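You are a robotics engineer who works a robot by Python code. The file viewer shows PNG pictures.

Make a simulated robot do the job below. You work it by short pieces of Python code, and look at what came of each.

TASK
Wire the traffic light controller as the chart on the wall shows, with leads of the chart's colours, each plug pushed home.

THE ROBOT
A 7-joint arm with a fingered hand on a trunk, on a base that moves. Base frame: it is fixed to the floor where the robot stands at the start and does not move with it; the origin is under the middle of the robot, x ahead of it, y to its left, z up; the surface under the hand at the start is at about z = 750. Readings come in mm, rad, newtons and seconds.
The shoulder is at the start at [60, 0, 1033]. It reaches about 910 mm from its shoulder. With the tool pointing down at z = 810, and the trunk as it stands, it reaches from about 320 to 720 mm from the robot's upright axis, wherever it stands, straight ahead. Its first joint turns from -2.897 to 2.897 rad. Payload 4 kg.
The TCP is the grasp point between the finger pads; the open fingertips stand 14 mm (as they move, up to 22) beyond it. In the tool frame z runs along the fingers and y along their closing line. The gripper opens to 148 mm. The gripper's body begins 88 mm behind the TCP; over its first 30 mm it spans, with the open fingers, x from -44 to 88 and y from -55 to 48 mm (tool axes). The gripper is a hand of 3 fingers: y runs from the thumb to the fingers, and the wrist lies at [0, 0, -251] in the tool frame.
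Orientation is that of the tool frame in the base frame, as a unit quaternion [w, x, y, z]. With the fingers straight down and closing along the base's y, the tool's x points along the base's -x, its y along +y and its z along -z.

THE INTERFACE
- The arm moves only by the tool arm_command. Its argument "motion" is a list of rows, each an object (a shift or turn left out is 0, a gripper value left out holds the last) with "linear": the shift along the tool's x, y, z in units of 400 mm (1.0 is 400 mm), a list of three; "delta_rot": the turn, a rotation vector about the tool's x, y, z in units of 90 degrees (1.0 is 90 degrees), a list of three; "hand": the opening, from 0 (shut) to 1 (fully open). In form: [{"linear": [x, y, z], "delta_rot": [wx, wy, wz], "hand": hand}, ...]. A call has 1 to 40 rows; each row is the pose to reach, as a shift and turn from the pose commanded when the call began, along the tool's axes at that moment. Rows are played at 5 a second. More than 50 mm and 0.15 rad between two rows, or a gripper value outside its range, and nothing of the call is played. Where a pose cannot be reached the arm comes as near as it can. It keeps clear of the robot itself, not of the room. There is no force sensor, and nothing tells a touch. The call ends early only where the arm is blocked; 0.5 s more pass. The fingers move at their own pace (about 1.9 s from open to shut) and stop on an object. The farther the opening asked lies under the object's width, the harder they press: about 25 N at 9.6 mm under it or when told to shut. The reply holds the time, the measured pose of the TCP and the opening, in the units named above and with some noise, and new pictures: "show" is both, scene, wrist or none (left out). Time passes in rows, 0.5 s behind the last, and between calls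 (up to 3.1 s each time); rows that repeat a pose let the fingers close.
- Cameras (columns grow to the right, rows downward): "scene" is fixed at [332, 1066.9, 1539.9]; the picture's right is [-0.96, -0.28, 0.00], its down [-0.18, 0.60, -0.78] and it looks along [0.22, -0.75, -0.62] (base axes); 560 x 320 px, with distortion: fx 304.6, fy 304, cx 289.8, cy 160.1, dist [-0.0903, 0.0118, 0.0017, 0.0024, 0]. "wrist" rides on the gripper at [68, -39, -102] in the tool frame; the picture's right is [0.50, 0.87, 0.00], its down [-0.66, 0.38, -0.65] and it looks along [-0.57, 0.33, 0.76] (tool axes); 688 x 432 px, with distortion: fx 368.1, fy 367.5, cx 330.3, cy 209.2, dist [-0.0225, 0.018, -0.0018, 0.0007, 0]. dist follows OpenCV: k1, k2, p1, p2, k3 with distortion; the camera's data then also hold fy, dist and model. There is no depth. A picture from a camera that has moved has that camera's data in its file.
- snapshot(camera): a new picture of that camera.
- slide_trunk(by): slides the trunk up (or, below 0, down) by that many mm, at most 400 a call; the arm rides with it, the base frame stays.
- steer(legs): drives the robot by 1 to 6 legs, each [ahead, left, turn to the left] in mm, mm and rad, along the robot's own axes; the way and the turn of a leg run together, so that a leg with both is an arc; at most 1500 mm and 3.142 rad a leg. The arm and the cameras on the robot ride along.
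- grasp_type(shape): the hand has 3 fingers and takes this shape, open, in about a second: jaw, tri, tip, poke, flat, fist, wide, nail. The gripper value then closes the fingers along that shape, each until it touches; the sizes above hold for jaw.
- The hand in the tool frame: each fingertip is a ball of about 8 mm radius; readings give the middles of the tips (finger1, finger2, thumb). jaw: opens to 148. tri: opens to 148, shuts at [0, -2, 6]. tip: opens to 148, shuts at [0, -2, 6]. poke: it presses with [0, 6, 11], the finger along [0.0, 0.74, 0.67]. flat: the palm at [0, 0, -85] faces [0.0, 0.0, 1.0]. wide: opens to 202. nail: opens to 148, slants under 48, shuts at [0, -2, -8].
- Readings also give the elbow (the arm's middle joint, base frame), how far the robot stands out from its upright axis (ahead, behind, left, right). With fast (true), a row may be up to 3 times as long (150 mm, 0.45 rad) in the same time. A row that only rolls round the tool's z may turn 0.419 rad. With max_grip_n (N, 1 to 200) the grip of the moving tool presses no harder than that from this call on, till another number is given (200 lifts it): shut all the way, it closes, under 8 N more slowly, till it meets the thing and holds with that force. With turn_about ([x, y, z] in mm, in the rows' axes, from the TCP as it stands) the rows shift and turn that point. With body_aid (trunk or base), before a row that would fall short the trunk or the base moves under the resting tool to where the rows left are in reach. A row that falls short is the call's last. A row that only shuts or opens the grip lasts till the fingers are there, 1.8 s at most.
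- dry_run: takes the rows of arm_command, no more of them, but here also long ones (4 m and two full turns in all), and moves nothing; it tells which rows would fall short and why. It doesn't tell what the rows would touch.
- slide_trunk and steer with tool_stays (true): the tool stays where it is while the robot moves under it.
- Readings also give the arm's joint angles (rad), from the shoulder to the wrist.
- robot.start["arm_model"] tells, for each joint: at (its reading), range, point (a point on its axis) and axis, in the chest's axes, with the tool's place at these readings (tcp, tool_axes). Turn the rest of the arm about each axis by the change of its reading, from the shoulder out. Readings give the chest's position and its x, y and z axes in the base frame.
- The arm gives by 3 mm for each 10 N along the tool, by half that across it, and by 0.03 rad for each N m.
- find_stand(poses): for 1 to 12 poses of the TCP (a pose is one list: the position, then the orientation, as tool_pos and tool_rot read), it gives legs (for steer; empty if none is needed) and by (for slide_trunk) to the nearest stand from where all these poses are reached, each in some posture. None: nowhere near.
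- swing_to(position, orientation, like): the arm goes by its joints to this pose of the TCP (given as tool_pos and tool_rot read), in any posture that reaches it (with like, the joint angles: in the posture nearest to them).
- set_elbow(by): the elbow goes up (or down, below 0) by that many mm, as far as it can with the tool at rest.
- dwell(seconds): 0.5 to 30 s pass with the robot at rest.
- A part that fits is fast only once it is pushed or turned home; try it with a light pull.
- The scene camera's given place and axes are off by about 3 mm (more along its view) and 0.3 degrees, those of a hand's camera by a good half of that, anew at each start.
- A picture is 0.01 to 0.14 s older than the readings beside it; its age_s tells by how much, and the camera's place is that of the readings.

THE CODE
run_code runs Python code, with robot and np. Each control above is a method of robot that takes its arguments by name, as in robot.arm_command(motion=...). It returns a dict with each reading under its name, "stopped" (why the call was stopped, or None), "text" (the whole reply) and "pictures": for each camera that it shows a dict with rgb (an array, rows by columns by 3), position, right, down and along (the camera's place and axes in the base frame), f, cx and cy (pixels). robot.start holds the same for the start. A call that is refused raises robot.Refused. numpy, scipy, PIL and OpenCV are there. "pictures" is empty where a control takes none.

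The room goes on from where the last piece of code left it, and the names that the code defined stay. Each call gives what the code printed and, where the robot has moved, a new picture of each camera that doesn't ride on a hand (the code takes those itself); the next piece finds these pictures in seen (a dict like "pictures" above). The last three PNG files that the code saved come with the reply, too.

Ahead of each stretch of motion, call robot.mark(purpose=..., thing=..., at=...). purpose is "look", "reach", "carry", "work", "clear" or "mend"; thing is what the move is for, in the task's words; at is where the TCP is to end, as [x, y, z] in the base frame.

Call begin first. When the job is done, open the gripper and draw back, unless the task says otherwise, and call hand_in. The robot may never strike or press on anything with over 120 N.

Request:
begin()

```text
The code runs in /workdir/runs/start0.
time_s: 0.0
tool_pos: [357.3, -275.0, 1075.9]
tool_rot: [0.0, 0.0, 1.0, 0.001]
grip_width: 147.8
shape: jaw
fingertips: [[71.2, 41.5, 5.7], [-70.7, 41.0, 6.2], [-0.3, -81.4, 6.2]]
joint angles: [0.768, 0.134, 0.023, 1.658, -0.003, 1.349, -2.316]
elbow: [119.3, -56.0, 1358.8]
trunk travel left (down, up): [-468.0, 122.0]
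robot x, y, heading: [4.2, -1.9, 0.001]
stands out: [439.0, 285.0, 329.0, 366.0]
chest position: [0.4, 1.2, 1031.6]
chest axes: [[1.0, 0.0, 0.0], [0.0, 1.0, 0.0], [0.0, 0.0, 1.0]]
at 0 s; pictures: scene
```

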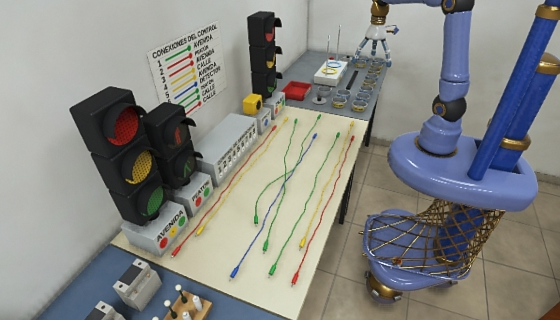

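```python
from PIL import Image
import cv2, json
print({k:(v if k!='pictures' else None) for k,v in robot.start.items()})
for c in ['scene','wrist']:
    r=robot.snapshot(camera=c)
    p=r['pictures'][c]
    print({k:v for k,v in p.items() if k!='rgb'})
    im=Image.fromarray(p['rgb'])
    s=3 if c=='scene' else 2
    im.resize((im.width*s,im.height*s),Image.LANCZOS).save(c+'.png')
```

```text
{'stopped': None, 'text': 'time_s: 0.0\ntool_pos: [357.3, -275.0, 1075.9]\ntool_rot: [0.0, 0.0, 1.0, 0.001]\ngrip_width: 147.8\nshape: jaw\nfingertips: [[71.2, 41.5, 5.7], [-70.7, 41.0, 6.2], [-0.3, -81.4, 6.2]]\njoint angles: [0.768, 0.134, 0.023, 1.658, -0.003, 1.349, -2.316]\nelbow: [119.3, -56.0, 1358.8]\ntrunk travel left (down, up): [-468.0, 122.0]\nrobot x, y, heading: [4.2, -1.9, 0.001]\nstands out: [439.0, 285.0, 329.0, 366.0]\nchest position: [0.4, 1.2, 1031.6]\nchest axes: [[1.0, 0.0, 0.0], [0.0, 1.0, 0.0], [0.0, 0.0, 1.0]]', 'time_s': 0.0, 'tool_pos': [357.3, -275.0, 1075.9], 'tool_rot': [0.0, 0.0, 1.0, 0.001], 'grip_width': 147.8, 'shape': 'jaw', 'fingertips': [[71.2, 41.5, 5.7], [-70.7, 41.0, 6.2], [-0.3, -81.4, 6.2]], 'joint angles': [0.768, 0.134, 0.023, 1.658, -0.003, 1.349, -2.316], 'elbow': [119.3, -56.0, 1358.8], 'trunk travel left (down, up)': [-468.0, 122.0], 'robot x, y, heading': [4.2, -1.9, 0.001], 'stands out': [439.0, 285.0, 329.0, 366.0], 'chest position': [0.4, 1.2, 1031.6], 'chest axes': [[1.0, 0.0, 0.0], [0.0, 1.0, 0.0], [0.0, 0.0, 1.0]], 'pictures': None, 'arm_model': {'at': [0.76829, 0.13439, 0.02269, 1.65754, -0.00314, 1.34966, -2.31588], 'range': [[-2.86234, 2.86234], [-1.46608, 2.05949], [-2.56563, 2.56563], [0.03491, 2.56563], [-2.86234, 2.86234], [-2.00713, 2.00713], [-3.00197, 3.00197]], 'point': [[60.0, 0.0, -161.7], [60.0, 0.0, 0.2], [69.7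, -9.4, 100.3], [119.0, -55.9, 328.9], [199.0, -129.9, 341.8], [356.8, -275.3, 293.6], [356.8, -275.3, 223.6]], 'axis': [[0.0, 0.0, -1.0], [0.6949, 0.7191, 0.0], [0.0964, -0.0932, 0.991], [0.6785, 0.7346, 0.0031], [0.7172, -0.6615, -0.2193], [0.678, 0.7351, 0.0], [0.0, 0.0, -1.0]], 'slides': [False, False, False, False, False, False, False], 'tcp': [356.8, -275.4, 42.9], 'tool_axes': [[-1.0, 0.0, 0.0], [0.0, 1.0, 0.0], [0.0, 0.0, -1.0]]}}
{'position': array([ 332. , 1066.9, 1539.9]), 'right': array([-0.9585, -0.285 ,  0.    ]), 'down': array([-0.1774,  0.5968, -0.7825]), 'along': array([ 0.223 , -0.7501, -0.6226]), 'f': 304.6, 'cx': 289.8, 'cy': 160.1, 'fy': 304.0, 'dist': array([-0.0903,  0.0118,  0.0017,  0.0024,  0.    ]), 'model': 'radial', 'age_s': 0.068}
{'position': array([ 290.5, -313.6, 1176.7]), 'right': array([-0.5002,  0.8659,  0.    ]), 'down': array([0.6549, 0.3783, 0.6543]), 'along': array([ 0.5665,  0.3273, -0.7563]), 'f': 368.1, 'cx': 330.3, 'cy': 209.2, 'fy': 367.5, 'dist': array([-0.0225,  0.018 , -0.0018,  0.0007,  0.    ]), 'model': 'radial', 'age_s': 0.046}
at 0 s; pictures: scene.png, wrist.png
```

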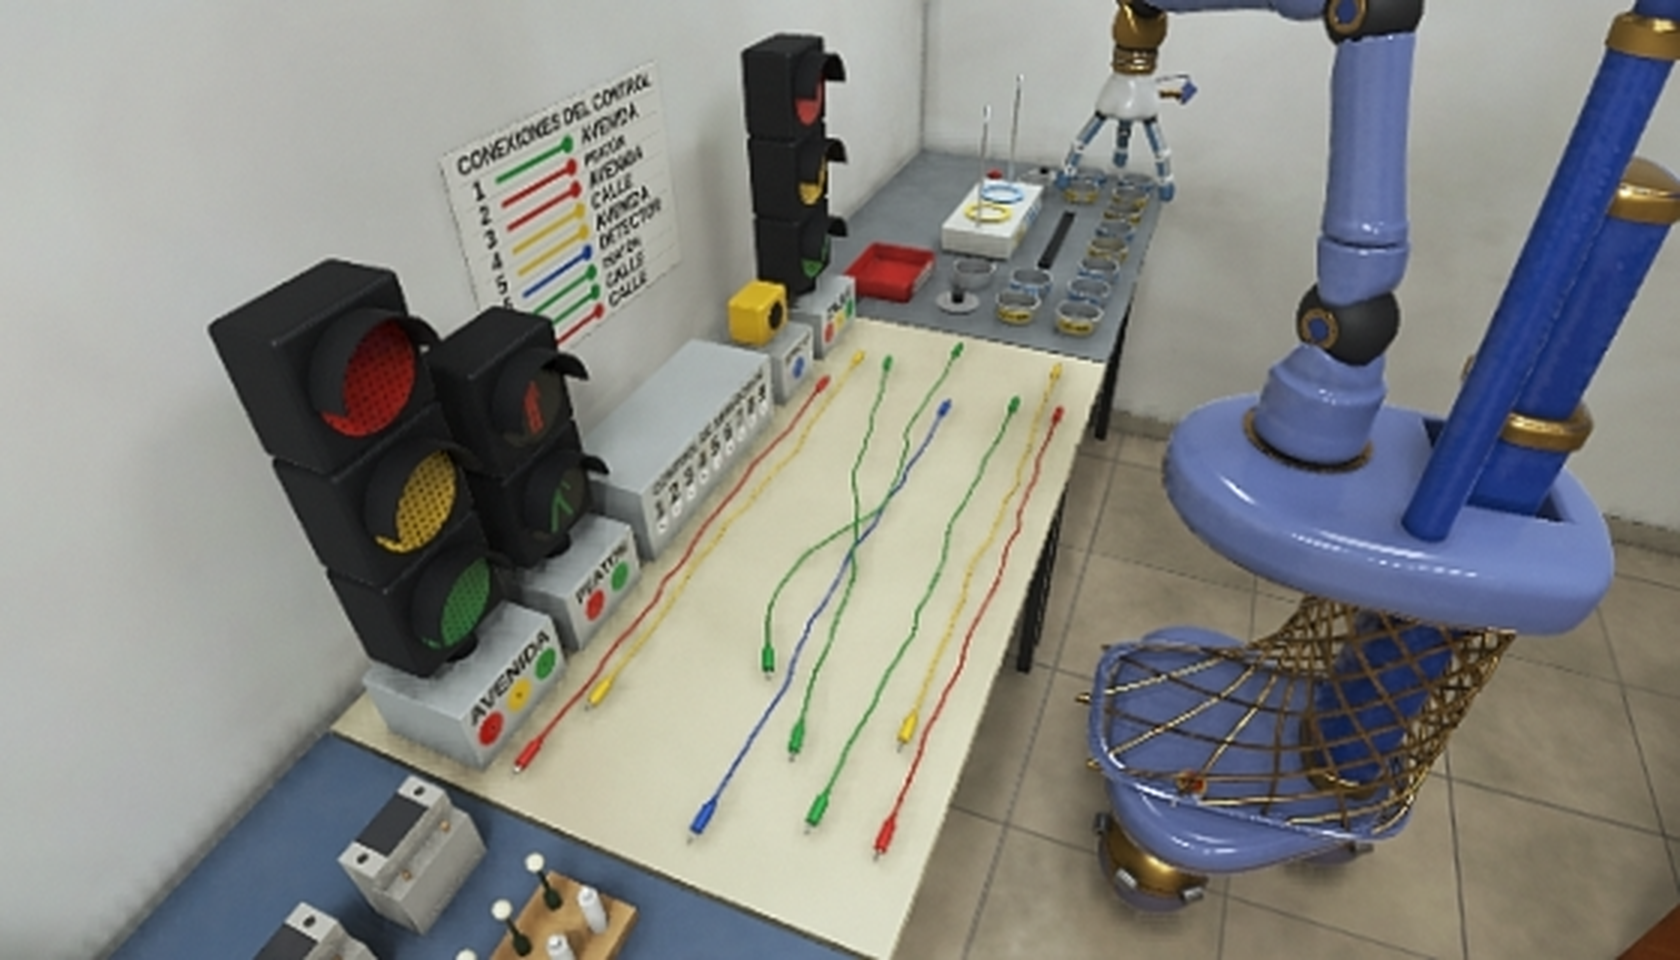

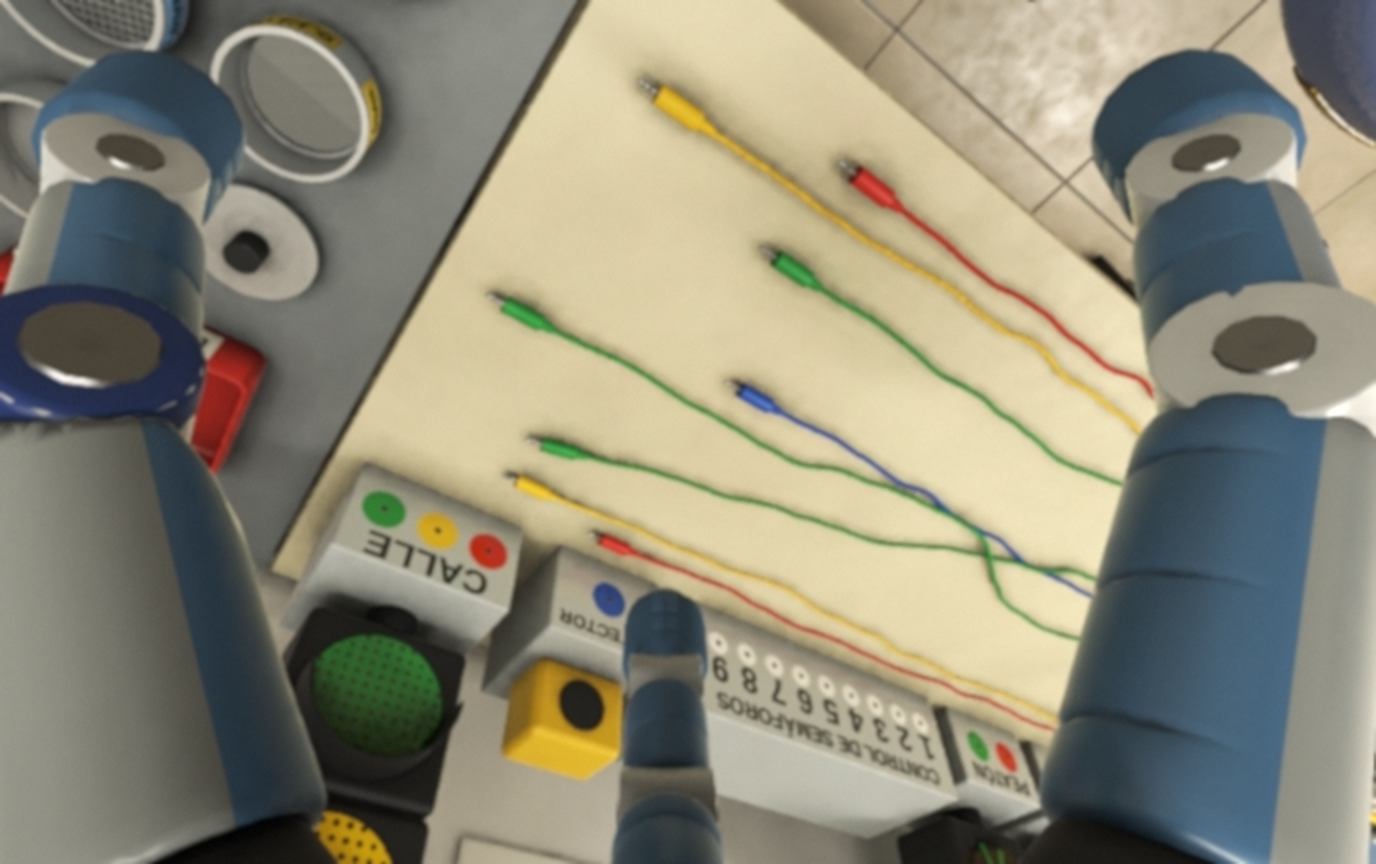

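```python
def avg(c,n=8):
    ps=[robot.snapshot(camera=c)['pictures'][c] for i in range(n)]
    p=dict(ps[-1]); p['rgb']=np.mean([q['rgb'].astype(float) for q in ps],0)
    return p
def crop(p,box,s,name):
    a=p['rgb'] if isinstance(p,dict) else p
    im=Image.fromarray(np.clip(a,0,255).astype(np.uint8)).crop(box)
    im=im.resize((int(im.width*s),int(im.height*s)),Image.BICUBIC); im.save(name); return im
S0=avg('scene'); W0=avg('wrist')
crop(S0,(135,10,245,125),9,'a.png')
crop(S0,(140,90,390,310),5,'b.png')
crop(W0,(120,200,560,432),3.5,'c.png')
```

```text
at 0 s; pictures: a.png, b.png, c.png
```

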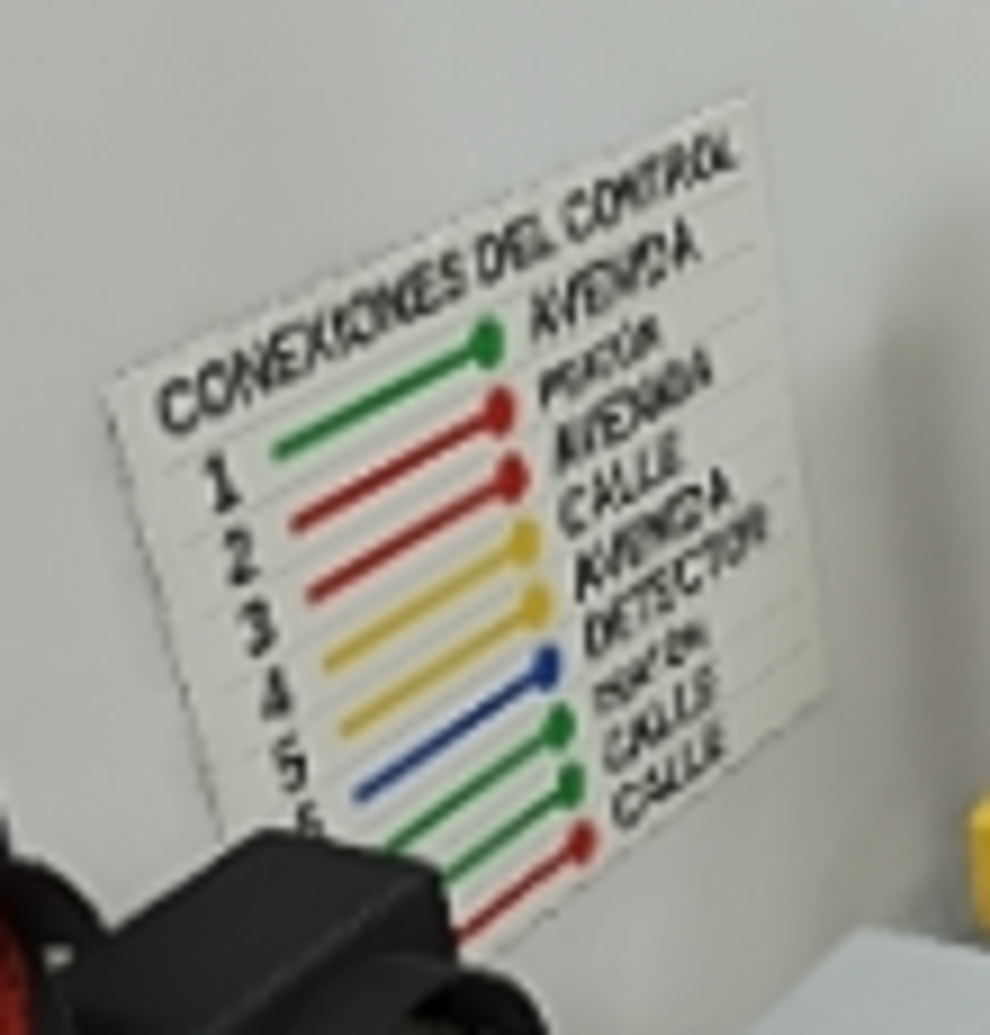

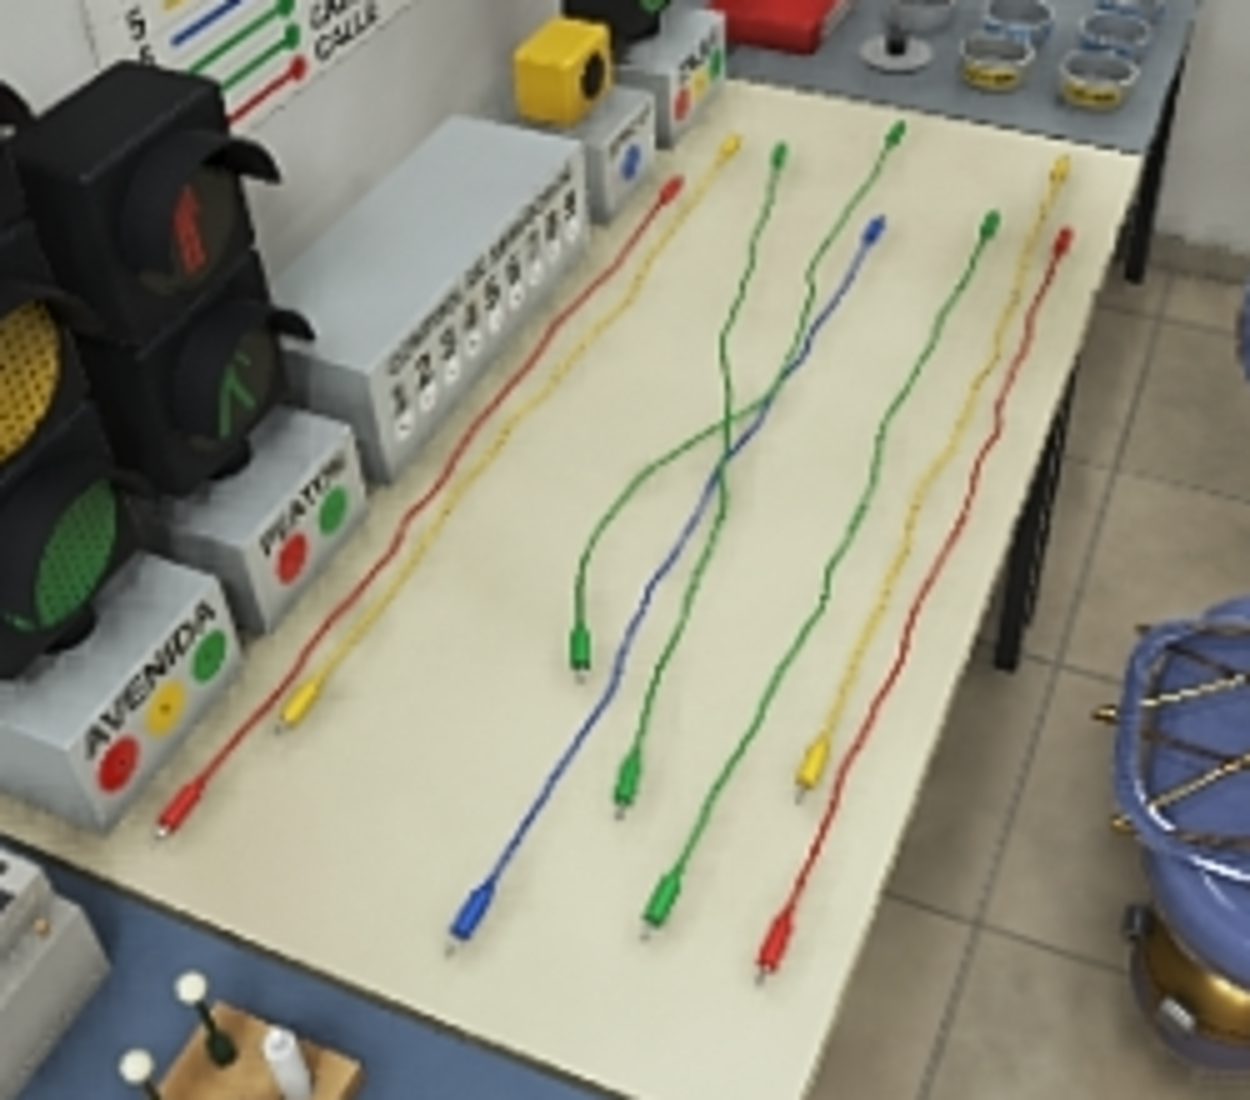

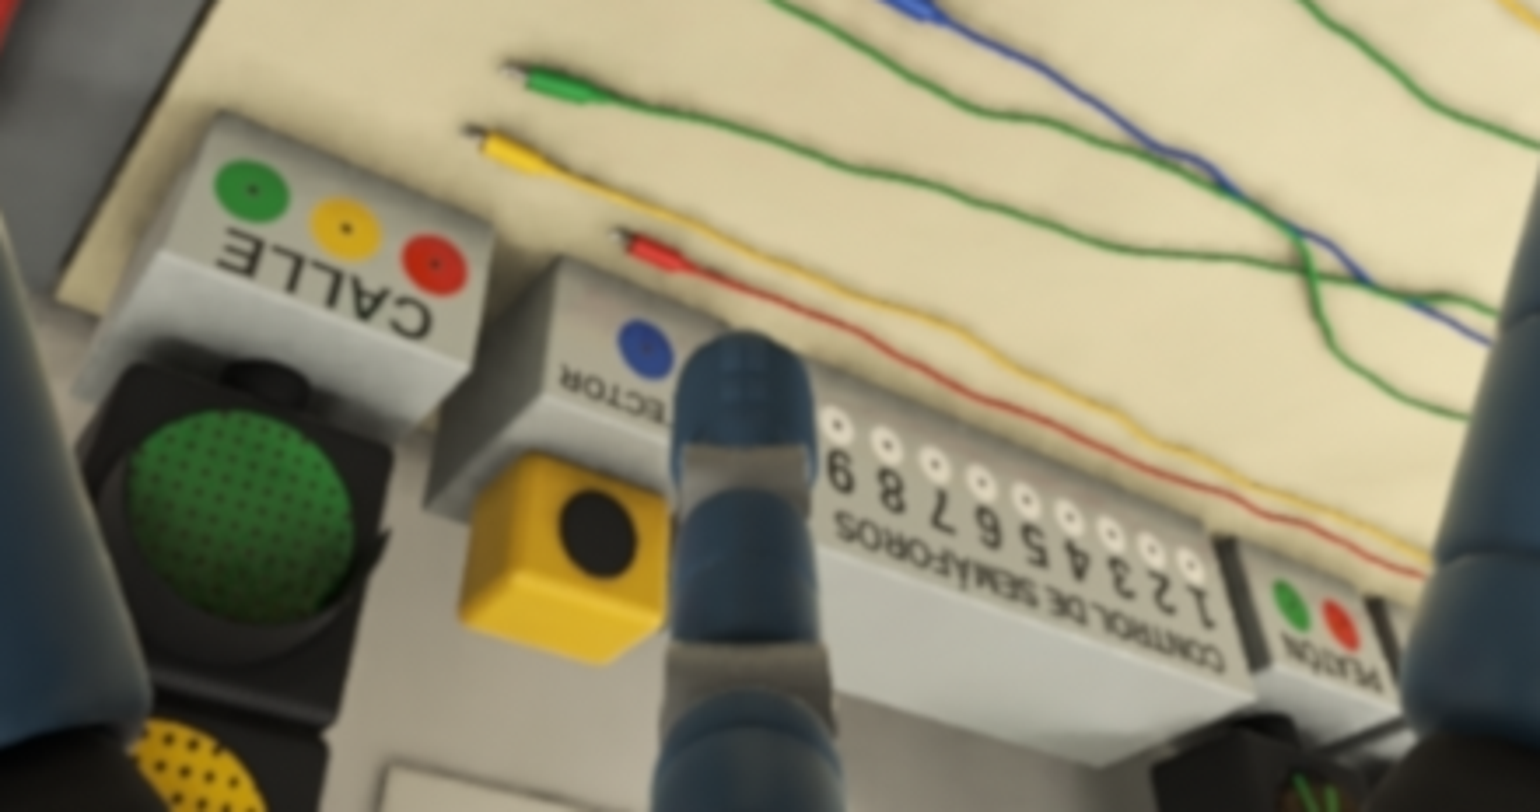

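```python
from scipy.spatial.transform import Rotation as Rot
def K(p): return np.array([[p['f'],0,p['cx']],[0,p['fy'],p['cy']],[0,0,1.]])
def Rc(p):
    M=np.array([p['right'],p['down'],p['along']],float)
    u,s,vt=np.linalg.svd(M); return u@vt
def ray(p,uv):
    uv=np.array(uv,float).reshape(-1,1,2)
    n=cv2.undistortPointsIter(uv,K(p),np.array(p['dist']),None,None,(3,50,1e-9)).reshape(-1,2)
    d=np.c_[n,np.ones(len(n))]@Rc(p)
    return d/np.linalg.norm(d,axis=1)[:,None]
def proj(p,X):
    X=np.array(X,float).reshape(-1,3)
    c=(X-p['position'])@Rc(p).T
    x=c[:,0]/c[:,2]; y=c[:,1]/c[:,2]
    k1,k2,p1,p2,k3=p['dist']; r2=x*x+y*y
    f=1+k1*r2+k2*r2**2+k3*r2**3
    xd=x*f+2*p1*x*y+p2*(r2+2*x*x); yd=y*f+p1*(r2+2*y*y)+2*p2*x*y
    out=np.c_[xd*p['f']+p['cx'],yd*p['fy']+p['cy']]
    out[(c[:,2]<=0)|(r2>3)]=-1e4
    return out
def onplane(p,uv,ax,val):
    d=ray(p,uv); t=(val-p['position'][ax])/d[:,ax]
    return p['position']+d*t[:,None]
def tri(obs):
    A=np.zeros((3,3)); b=np.zeros(3)
    for p,uv in obs:
        d=ray(p,uv)[0]; M=np.eye(3)-np.outer(d,d); A+=M; b+=M@p['position']
    X=np.linalg.solve(A,b)
    return X,[np.round(proj(p,X)[0]-uv,1) for p,uv in obs]
def topview(p,z,xr,yr,s,name=None,grid=100):
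    # picture: up=+x, left=+y
    xs=np.arange(xr[1],xr[0],-1/s); ys=np.arange(yr[1],yr[0],-1/s)
    Y,X=np.meshgrid(ys,xs)
    uv=proj(p,np.c_[X.ravel(),Y.ravel(),np.full(X.size,z)]).astype(np.float32)
    im=cv2.remap(np.clip(p['rgb'],0,255).astype(np.uint8),uv[:,0].reshape(X.shape),uv[:,1].reshape(X.shape),cv2.INTER_CUBIC)
    if grid:
        ov=im.copy()
        for x in range(int(np.ceil(xr[0]/grid))*grid,int(xr[1]),grid):
            r=int(round((xr[1]-x)*s)); cv2.line(ov,(0,r),(im.shape[1],r),(0,0,0),1); cv2.putText(im,str(x),(2,r-2),0,0.5,(255,0,255),1);cv2.putText(ov,str(x),(2,r-2),0,0.5,(255,0,255),1)
        for y in range(int(np.ceil(yr[0]/grid))*grid,int(yr[1]),grid):
            c=int(round((yr[1]-y)*s)); cv2.line(ov,(c,0),(c,im.shape[0]),(0,0,0),1); cv2.putText(im,str(y),(c+2,14),0,0.5,(255,0,255),1);cv2.putText(ov,str(y),(c+2,14),0,0.5,(255,0,255),1)
        im=cv2.addWeighted(im,0.75,ov,0.25,0)
    if name: Image.fromarray(im).save(name)
    return im
topview(S0,755,(200,1000),(-500,800),1.2,'a.png');topview(W0,755,(200,1000),(-500,800),1.2,'b.png')
def sb(u,v): return (140+(u+.5)/5-.5,90+(v+.5)/5-.5)
def wc(u,v): return (120+(u+.5)/3.5-.5,200+(v+.5)/3.5-.5)
for n,a,b in [('calle r',(681,104),(434,264)),('calle g',(716,66),(252,190)),('det',(630,162),(645,349)),('c1',(403,427),(1190,565)),('c9',(573,227),(836,424)),('pe r',(290,559),(1340,625)),('pe g',(332,511),(1291,605)),('redplug',(671,189),(652,251)),('yel',(731,147),(510,150))]:
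    print(n,*tri([(S0,sb(*a)),(W0,wc(*b))]))
```

```text
calle r [ 779.96655588 -197.87173251  789.55759044] [array([0.2, 0.3]), array([-0.6,  1. ])]
calle g [ 772.19788428 -287.38357133  788.60033975] [array([0.1, 0.2]), array([-0.5,  0.6])]
det [790.76470205 -79.94351482 789.00729053] [array([0.2, 0.3]), array([-0.6,  0.9])]
c1 [824.88860775 322.87293193 787.95426913] [array([0.2, 0.3]), array([-0.3,  0.5])]
c9 [799.42750816  40.63221657 790.43288155] [array([0.4, 0.5]), array([-0.7,  1.2])]
pe r [837.52987731 469.54078666 788.17182733] [array([0.2, 0.3]), array([-0.3,  0.5])]
pe g [832.6684884  418.98862443 788.06121698] [array([0.2, 0.2]), array([-0.2,  0.5])]
redplug [756.42266101 -95.56377012 755.80181466] [array([0.2, 0.3]), array([-0.5,  0.8])]
yel [ 724.76166166 -187.44014783  755.31223106] [array([0.2, 0.3]), array([-0.5,  0.8])]
at 0 s; pictures: a.png, b.png
```

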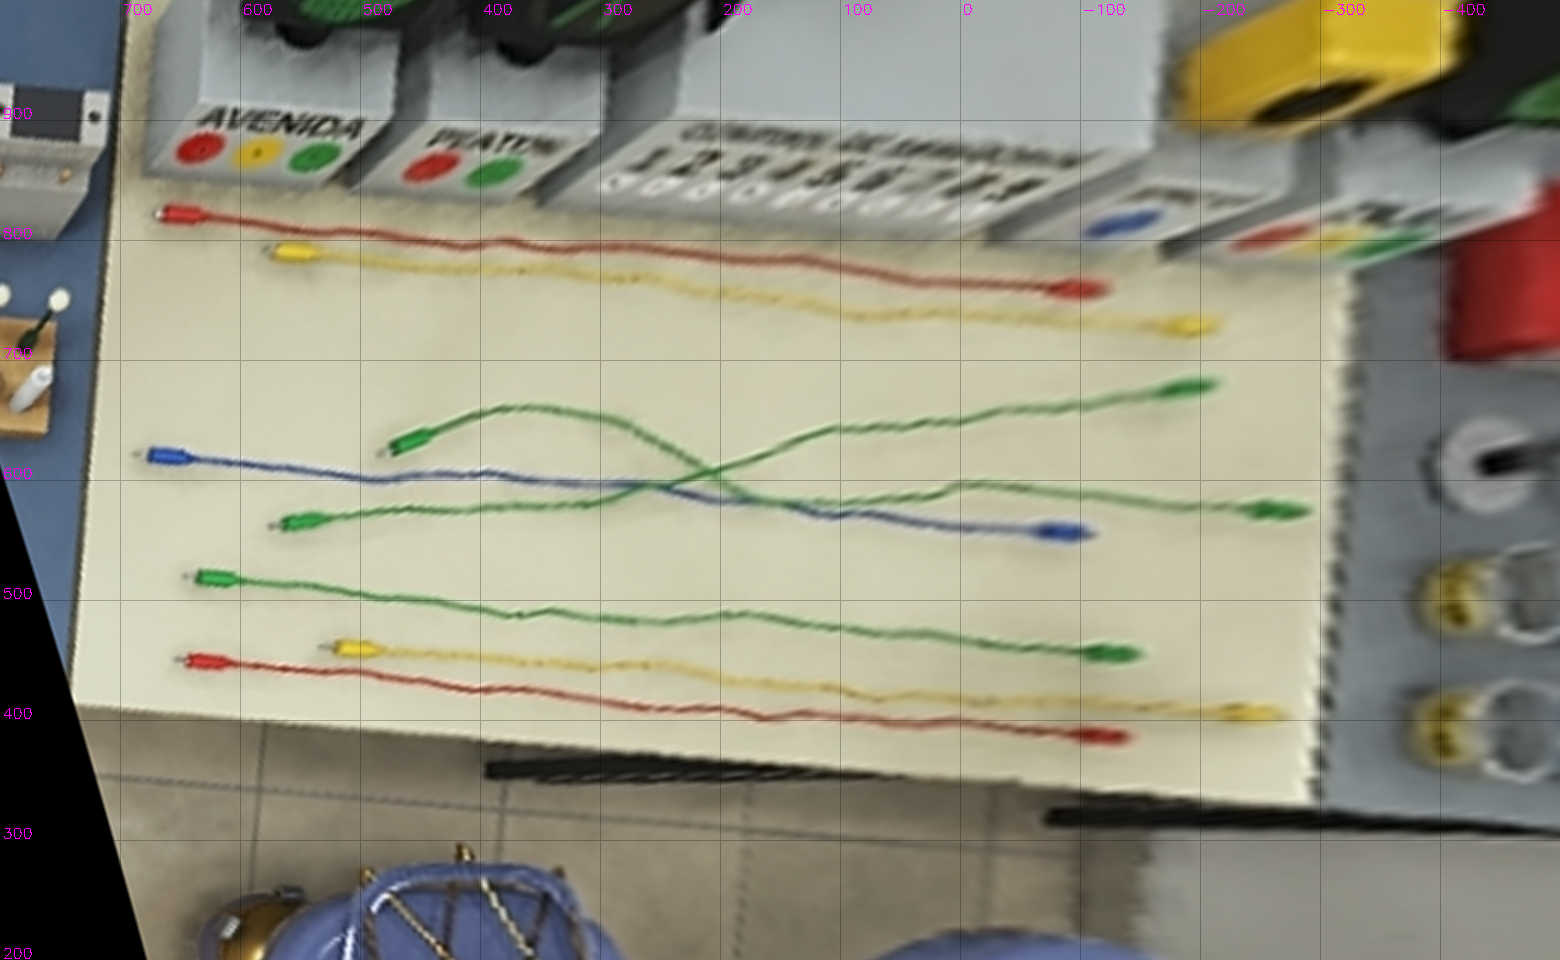

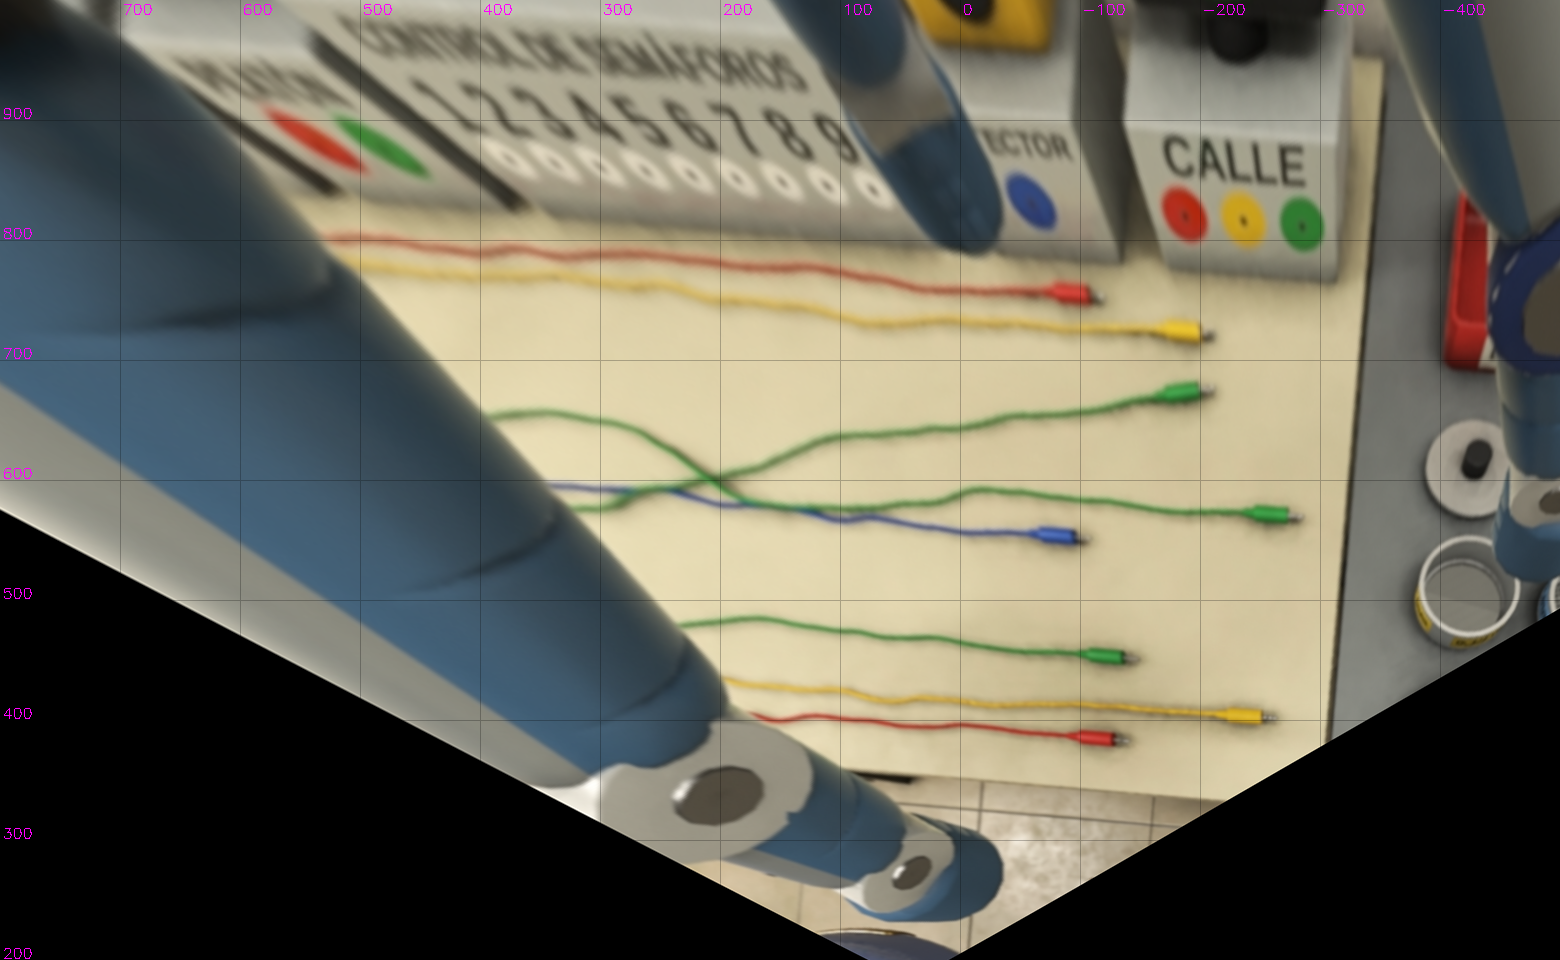

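```python
crop(S0,(220,0,420,140),7,'a.png')
crop(S0,(0,160,240,320),6,'b.png')
crop(S0,(300,110,560,320),5,'c.png')
```

```text
at 0 s; pictures: a.png, b.png, c.png
```

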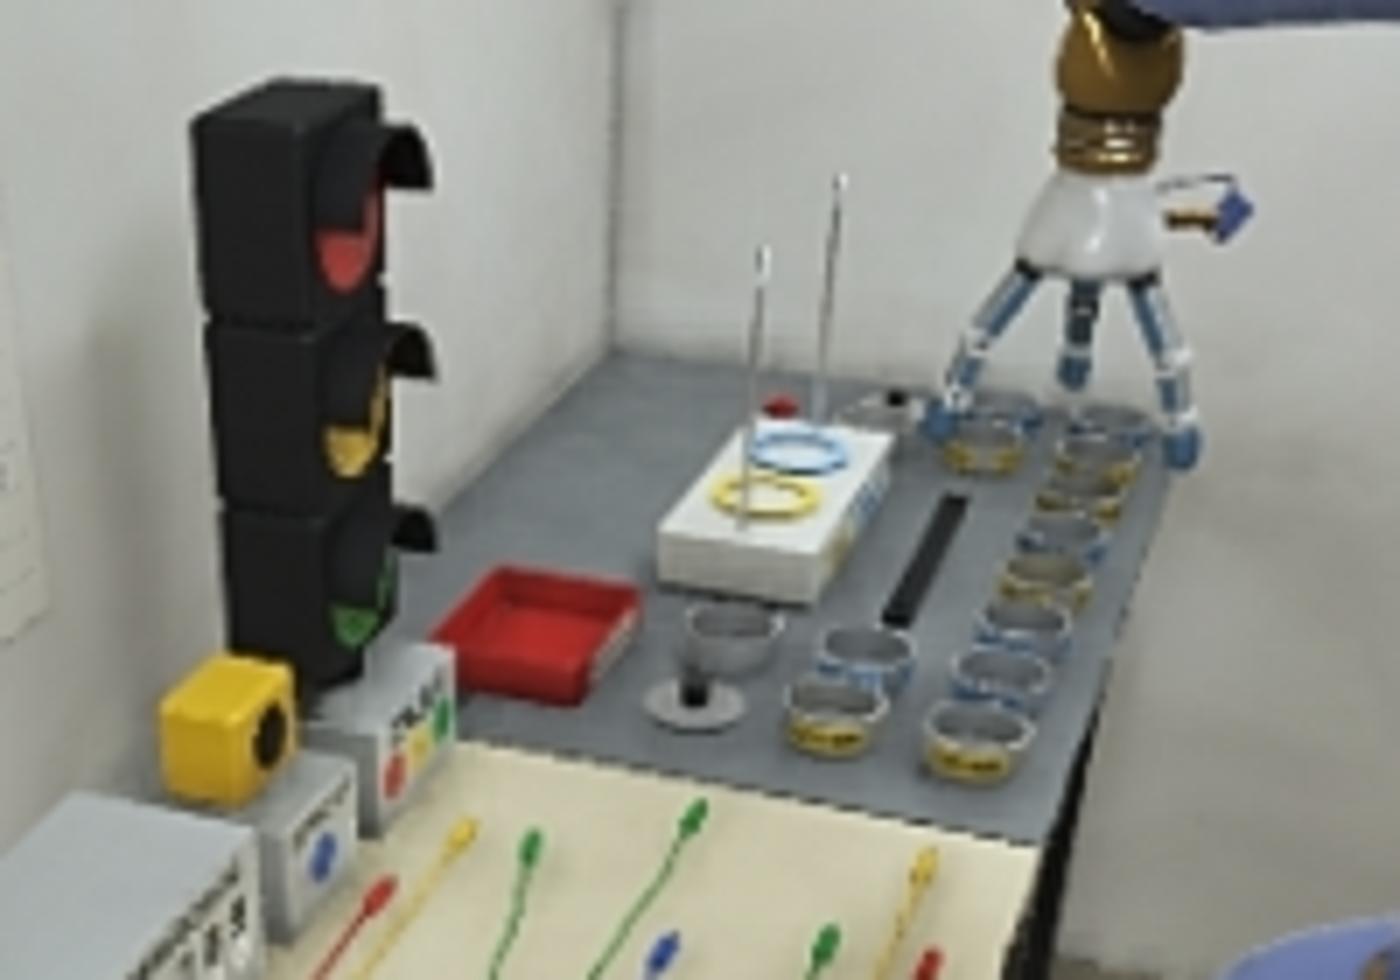

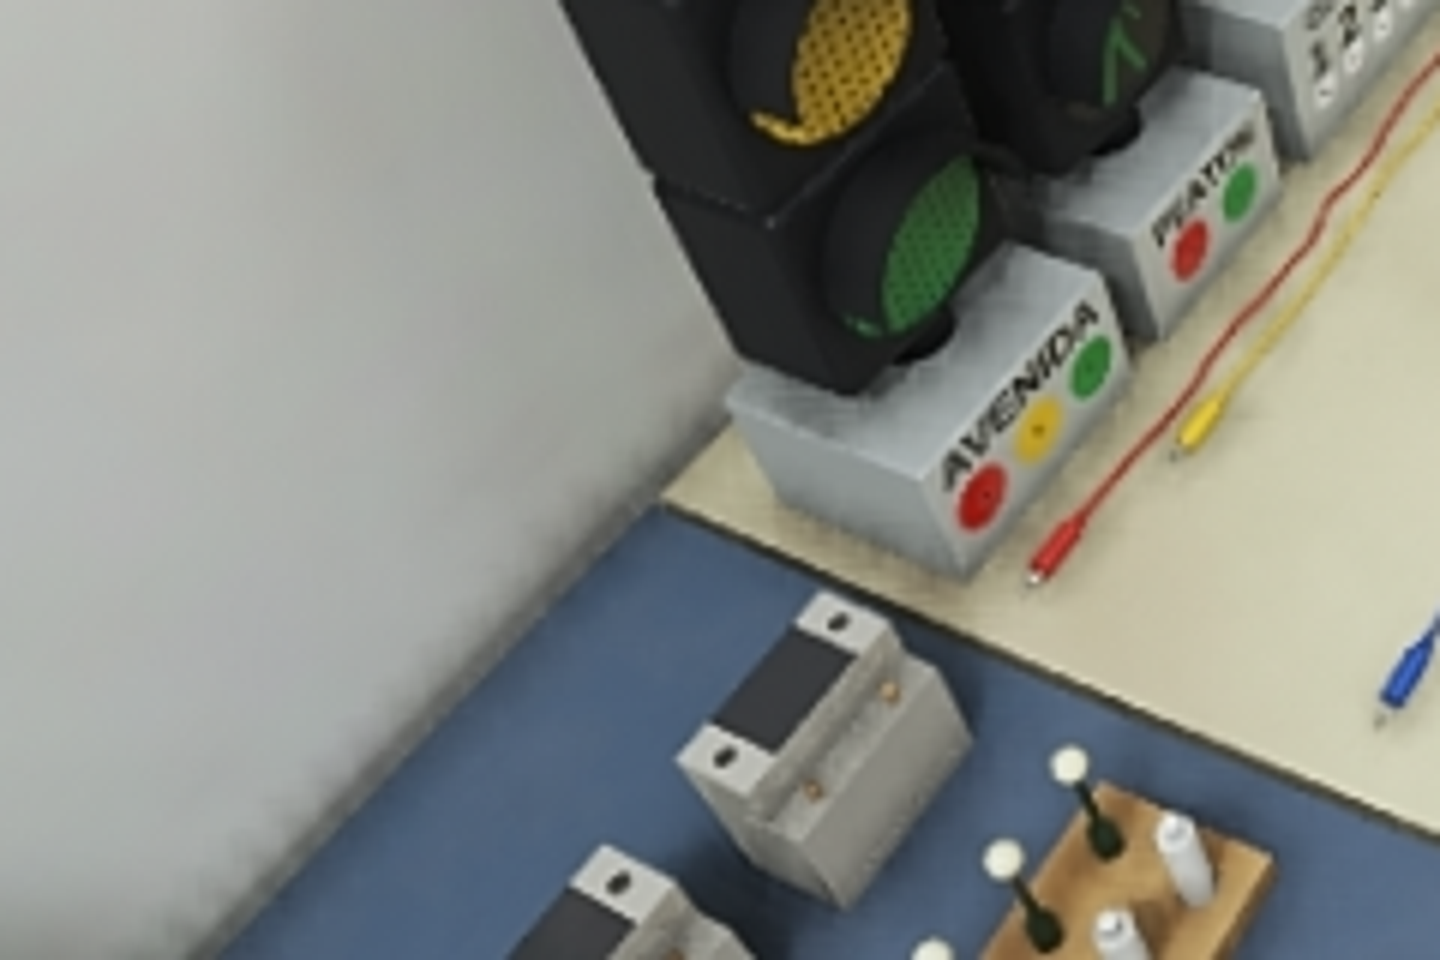

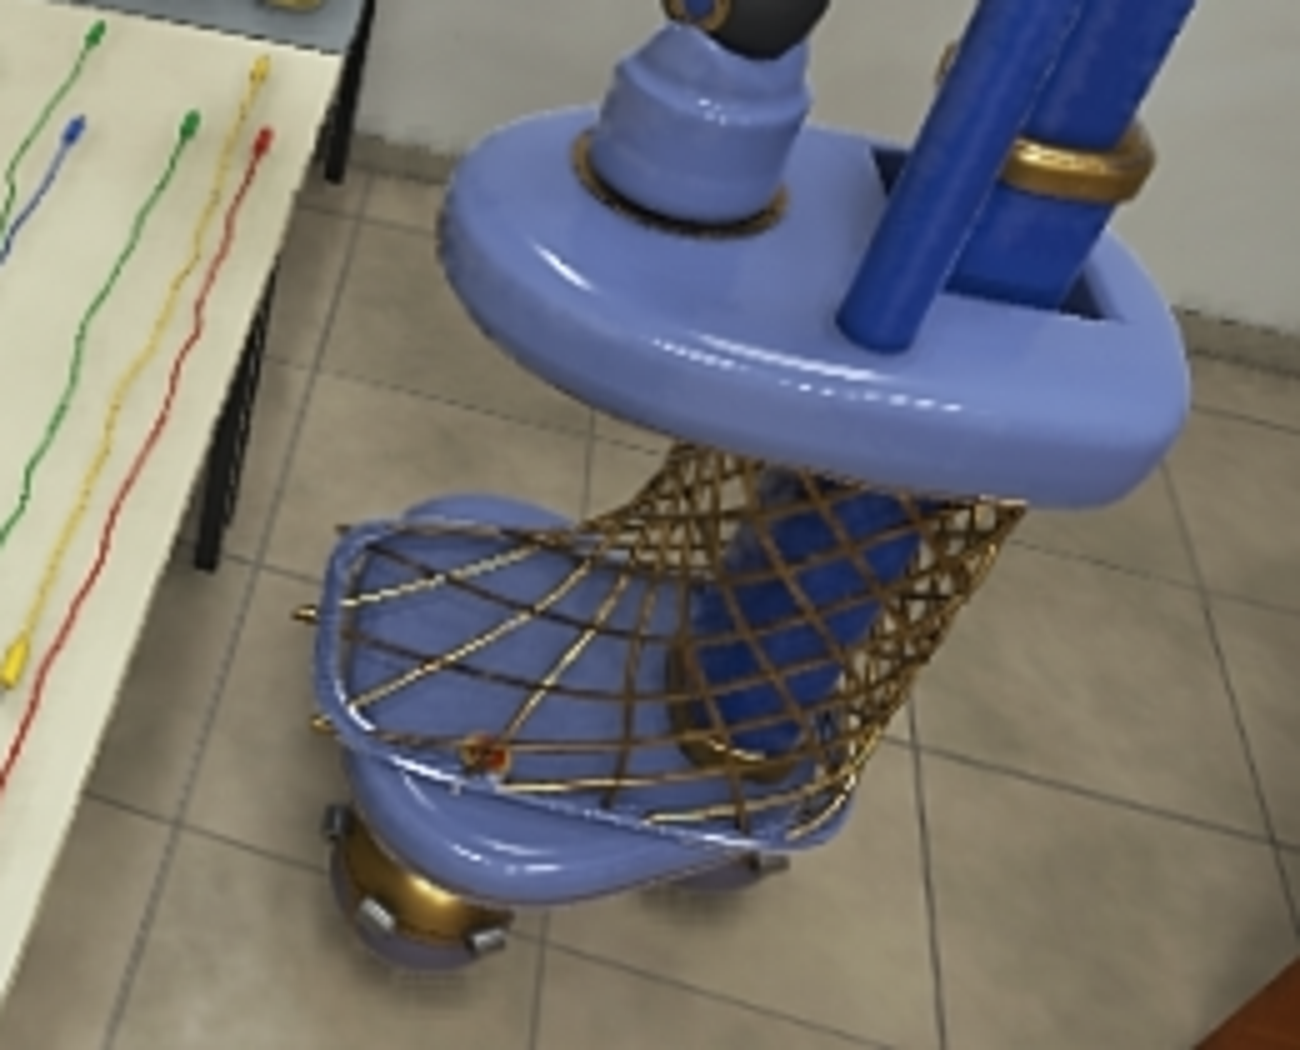

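```python
r=robot.snapshot(camera='wrist'); print(r.keys()); print(r['text'])
P=np.array([robot.snapshot(camera='wrist')['pictures']['wrist']['position'] for i in range(6)]); print(P)
print(onplane(S0,[(545,318),(559,303),(258,12+100),(110,242),(296,319),(369,120)],2,750))
print(onplane(S0,[(370,137),(550,175),(342,222)],2,0))
def q2R(q): return Rot.from_quat([q[1],q[2],q[3],q[0]]).as_matrix()
def R2q(R):
    q=Rot.from_matrix(R).as_quat(); return [float(q[3]),float(q[0]),float(q[1]),float(q[2])]
def rv(v): return Rot.from_rotvec(np.array(v,float)).as_matrix()
R0=q2R(robot.start['tool_rot']); p0=np.array(robot.start['tool_pos'])
print(R0.T@(W0['position']-p0), Rc(W0)@R0)
print([a for a in dir(robot) if not a.startswith('_')])
```

```text
dict_keys(['stopped', 'text', 'taken', 'pictures'])
taken
[[ 290.5 -313.6 1176.7]
 [ 290.5 -313.6 1176.7]
 [ 290.5 -313.6 1176.7]
 [ 290.5 -313.6 1176.7]
 [ 290.5 -313.6 1176.7]
 [ 290.5 -313.6 1176.7]]
[[-223.93678117  567.0893902   750.        ]
 [-278.01201061  511.32793707  750.        ]
 [ 889.77474109 -225.33686123  750.        ]
 [1049.25912527  684.8068661   750.        ]
 [ 414.63325422  735.38252794  750.        ]
 [ 325.6693117  -310.10834622  750.        ]]
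[[  285.2759327  -1317.1999217      0.        ]
 [-1195.61544715 -1208.6569736      0.        ]
 [  374.94282382  -265.29044681     0.        ]]
[  66.8         -38.398323   -100.87699832] [[ 0.50021365  0.86590033  0.00171089]
 [-0.65486823  0.37959575 -0.65349419]
 [-0.56651028  0.3257663   0.7569296 ]]
['Refused', 'start']
at 0 s; pictures: none, as the robot has not moved
```

```python
import pickle,time
from scipy.spatial.transform import Slerp
class St: pass
st=St(); st.p=np.array([357.,-275.,1076.]); st.R=q2R(robot.start['tool_rot']); st.r=robot.start; st.hand=1.0
LOG=[]
def upd(r,resync=False):
    st.r=r; st.mp=np.array(r['tool_pos']); st.mR=q2R(r['tool_rot'])
    if resync: st.p=st.mp.copy(); st.R=st.mR.copy()
    LOG.append({k:v for k,v in r.items() if k!='pictures'})
    if r.get('stopped'): print('STOPPED:',r['stopped'])
def ang(Ra,Rb): return np.linalg.norm(Rot.from_matrix(Ra.T@Rb).as_rotvec())
def rows_of(poses):
    rows=[]
    for t in poses:
        p,R=t[0],t[1]
        row={'linear':[float(x) for x in st.R.T@(p-st.p)/400],'delta_rot':[float(x) for x in Rot.from_matrix(st.R.T@R).as_rotvec()/(np.pi/2)]}
        if len(t)>2 and t[2] is not None: row['hand']=float(np.clip(t[2],0,1))
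        rows.append(row)
    return rows
def path(wps,step=42,astep=0.13,start=None,ease=True,blend=25):
    # wps: list of (p,R[,hand]); smooth, evenly timed rows
    p0,R0=(st.p,st.R) if start is None else start
    Ps=[np.array(p0,float)]+[np.array(w[0],float) for w in wps]; Rs=[R0]+[w[1] for w in wps]
    Hs=[st.hand]
    for w in wps: Hs.append(w[2] if len(w)>2 and w[2] is not None else Hs[-1])
    L=[max(np.linalg.norm(Ps[i+1]-Ps[i])/step,ang(Rs[i],Rs[i+1])/astep,1e-3) for i in range(len(wps))]
    T=np.r_[0,np.cumsum(L)]
    sl=Slerp(T,Rot.from_matrix(np.array(Rs))); Ps=np.array(Ps)
    if ease and T[-1]>1.2:
        n=int(np.ceil(T[-1]+1.4)); w=np.ones(n); w[0]=0.5; w[-1]=0.35
        if n>3: w[-2]=0.75
    else:
        n=int(np.ceil(T[-1])); w=np.ones(n)
    ts=np.cumsum(w)/w.sum()*T[-1]; ts[-1]=T[-1]
    def P(t): return np.array([np.interp(t,T,Ps[:,k]) for k in range(3)])
    out=[]
    for t in ts:
        h=min(blend/step,t,T[-1]-t)
        p=np.mean([P(t+s*h) for s in (-1,-.5,0,.5,1)],0)
        out.append((p,sl(t).as_matrix(),float(np.interp(t,T,Hs))))
    return out
def play(poses,show='none',**kw):
    r=None
    for i in range(0,len(poses),40):
        ch=poses[i:i+40]
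        a=dict(kw)
        if show!='none' and i+40>=len(poses): a['show']=show
        r=robot.arm_command(motion=rows_of(ch),**a)
        st.p=np.array(ch[-1][0],float); st.R=ch[-1][1]
        hs=[c[2] for c in ch if len(c)>2 and c[2] is not None]
        if hs: st.hand=hs[-1]
        upd(r)
        if r.get('stopped'):
            print(r['text']); st.p=st.mp.copy(); st.R=st.mR.copy(); break
    return r
def dry(poses):
    if len(poses)>40: poses=[poses[int(i)] for i in np.linspace(0,len(poses)-1,40)]
    return robot.dry_run(motion=rows_of(poses))['text']
def rep():
    r=st.r
    print('t',r['time_s'],'pos',r['tool_pos'],'err',np.round(st.mp-st.p,1),'rerr',np.round(Rot.from_matrix(st.mR@st.R.T).as_rotvec(),3),'w',r['grip_width'],'tips',r['fingertips'],'q',r['joint angles'],'base',r['robot x, y, heading'])
def Rz(deg): return rv([0,0,np.radians(deg)])
def look_R(az,tilt):
    # camera looks to azimuth az; tool tilted outward by tilt
    R=Rz(az-30)@np.diag([-1.,1,-1])
    a=np.radians(az); axis=np.array([np.sin(a),-np.cos(a),0])
    return rv(axis*np.radians(tilt))@R
def snap(c='wrist',n=3): return avg(c,n)
def save(p,name,s=2,rot=0):
    im=Image.fromarray(np.clip(p['rgb'],0,255).astype(np.uint8))
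    im=im.resize((int(im.width*s),int(im.height*s)),Image.BICUBIC)
    if rot: im=im.rotate(rot,expand=True)
    im.save(name)
robot.mark(purpose='look',thing='the chart and the third red lead',at=[560,200,1230])
r=robot.steer(legs=[[45,330,-0.085]]); upd(r,True); rep()
tgt=(np.array([560,200,1230.]),look_R(-5,20))
print(dry(path([tgt])))
```

```text
t 2.4 pos [390.8, 21.3, 1075.0] err [0. 0. 0.] rerr [0. 0. 0.] w 147.8 tips [[71.2, 41.5, 5.7], [-70.7, 41.0, 6.2], [-0.3, -81.4, 6.2]] q [0.768, 0.134, 0.023, 1.658, -0.003, 1.349, -2.316] base [56.9, 325.5, -0.084]
every row is in reach
fingertips at the last pose, as now bent (base frame): [[530.0, 274.0, 1210.0], [639.0, 194.0, 1252.0], [518.0, 133.0, 1210.0]]
at 2 s; pictures: scene
```

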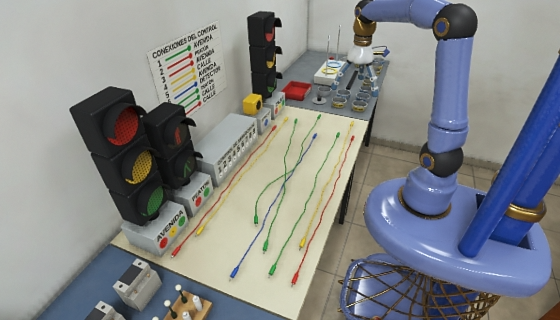

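```python
W1=snap()
r=play(path([tgt])); rep()
W2=snap(); save(W2,'a.png',2,180); save(W1,'b.png',2,180)
```

```text
t 4.6 pos [559.7, 201.9, 1230.3] err [-0.3  1.9  0.3] rerr [-0.     0.005  0.003] w 147.8 tips [[71.2, 41.5, 5.7], [-70.7, 41.0, 6.2], [-0.3, -81.4, 6.2]] q [0.435, 0.082, 0.237, 1.288, 0.045, 1.435, -1.246] base [56.8, 325.2, -0.084]
at 5 s; pictures: scene, a.png, b.png
```

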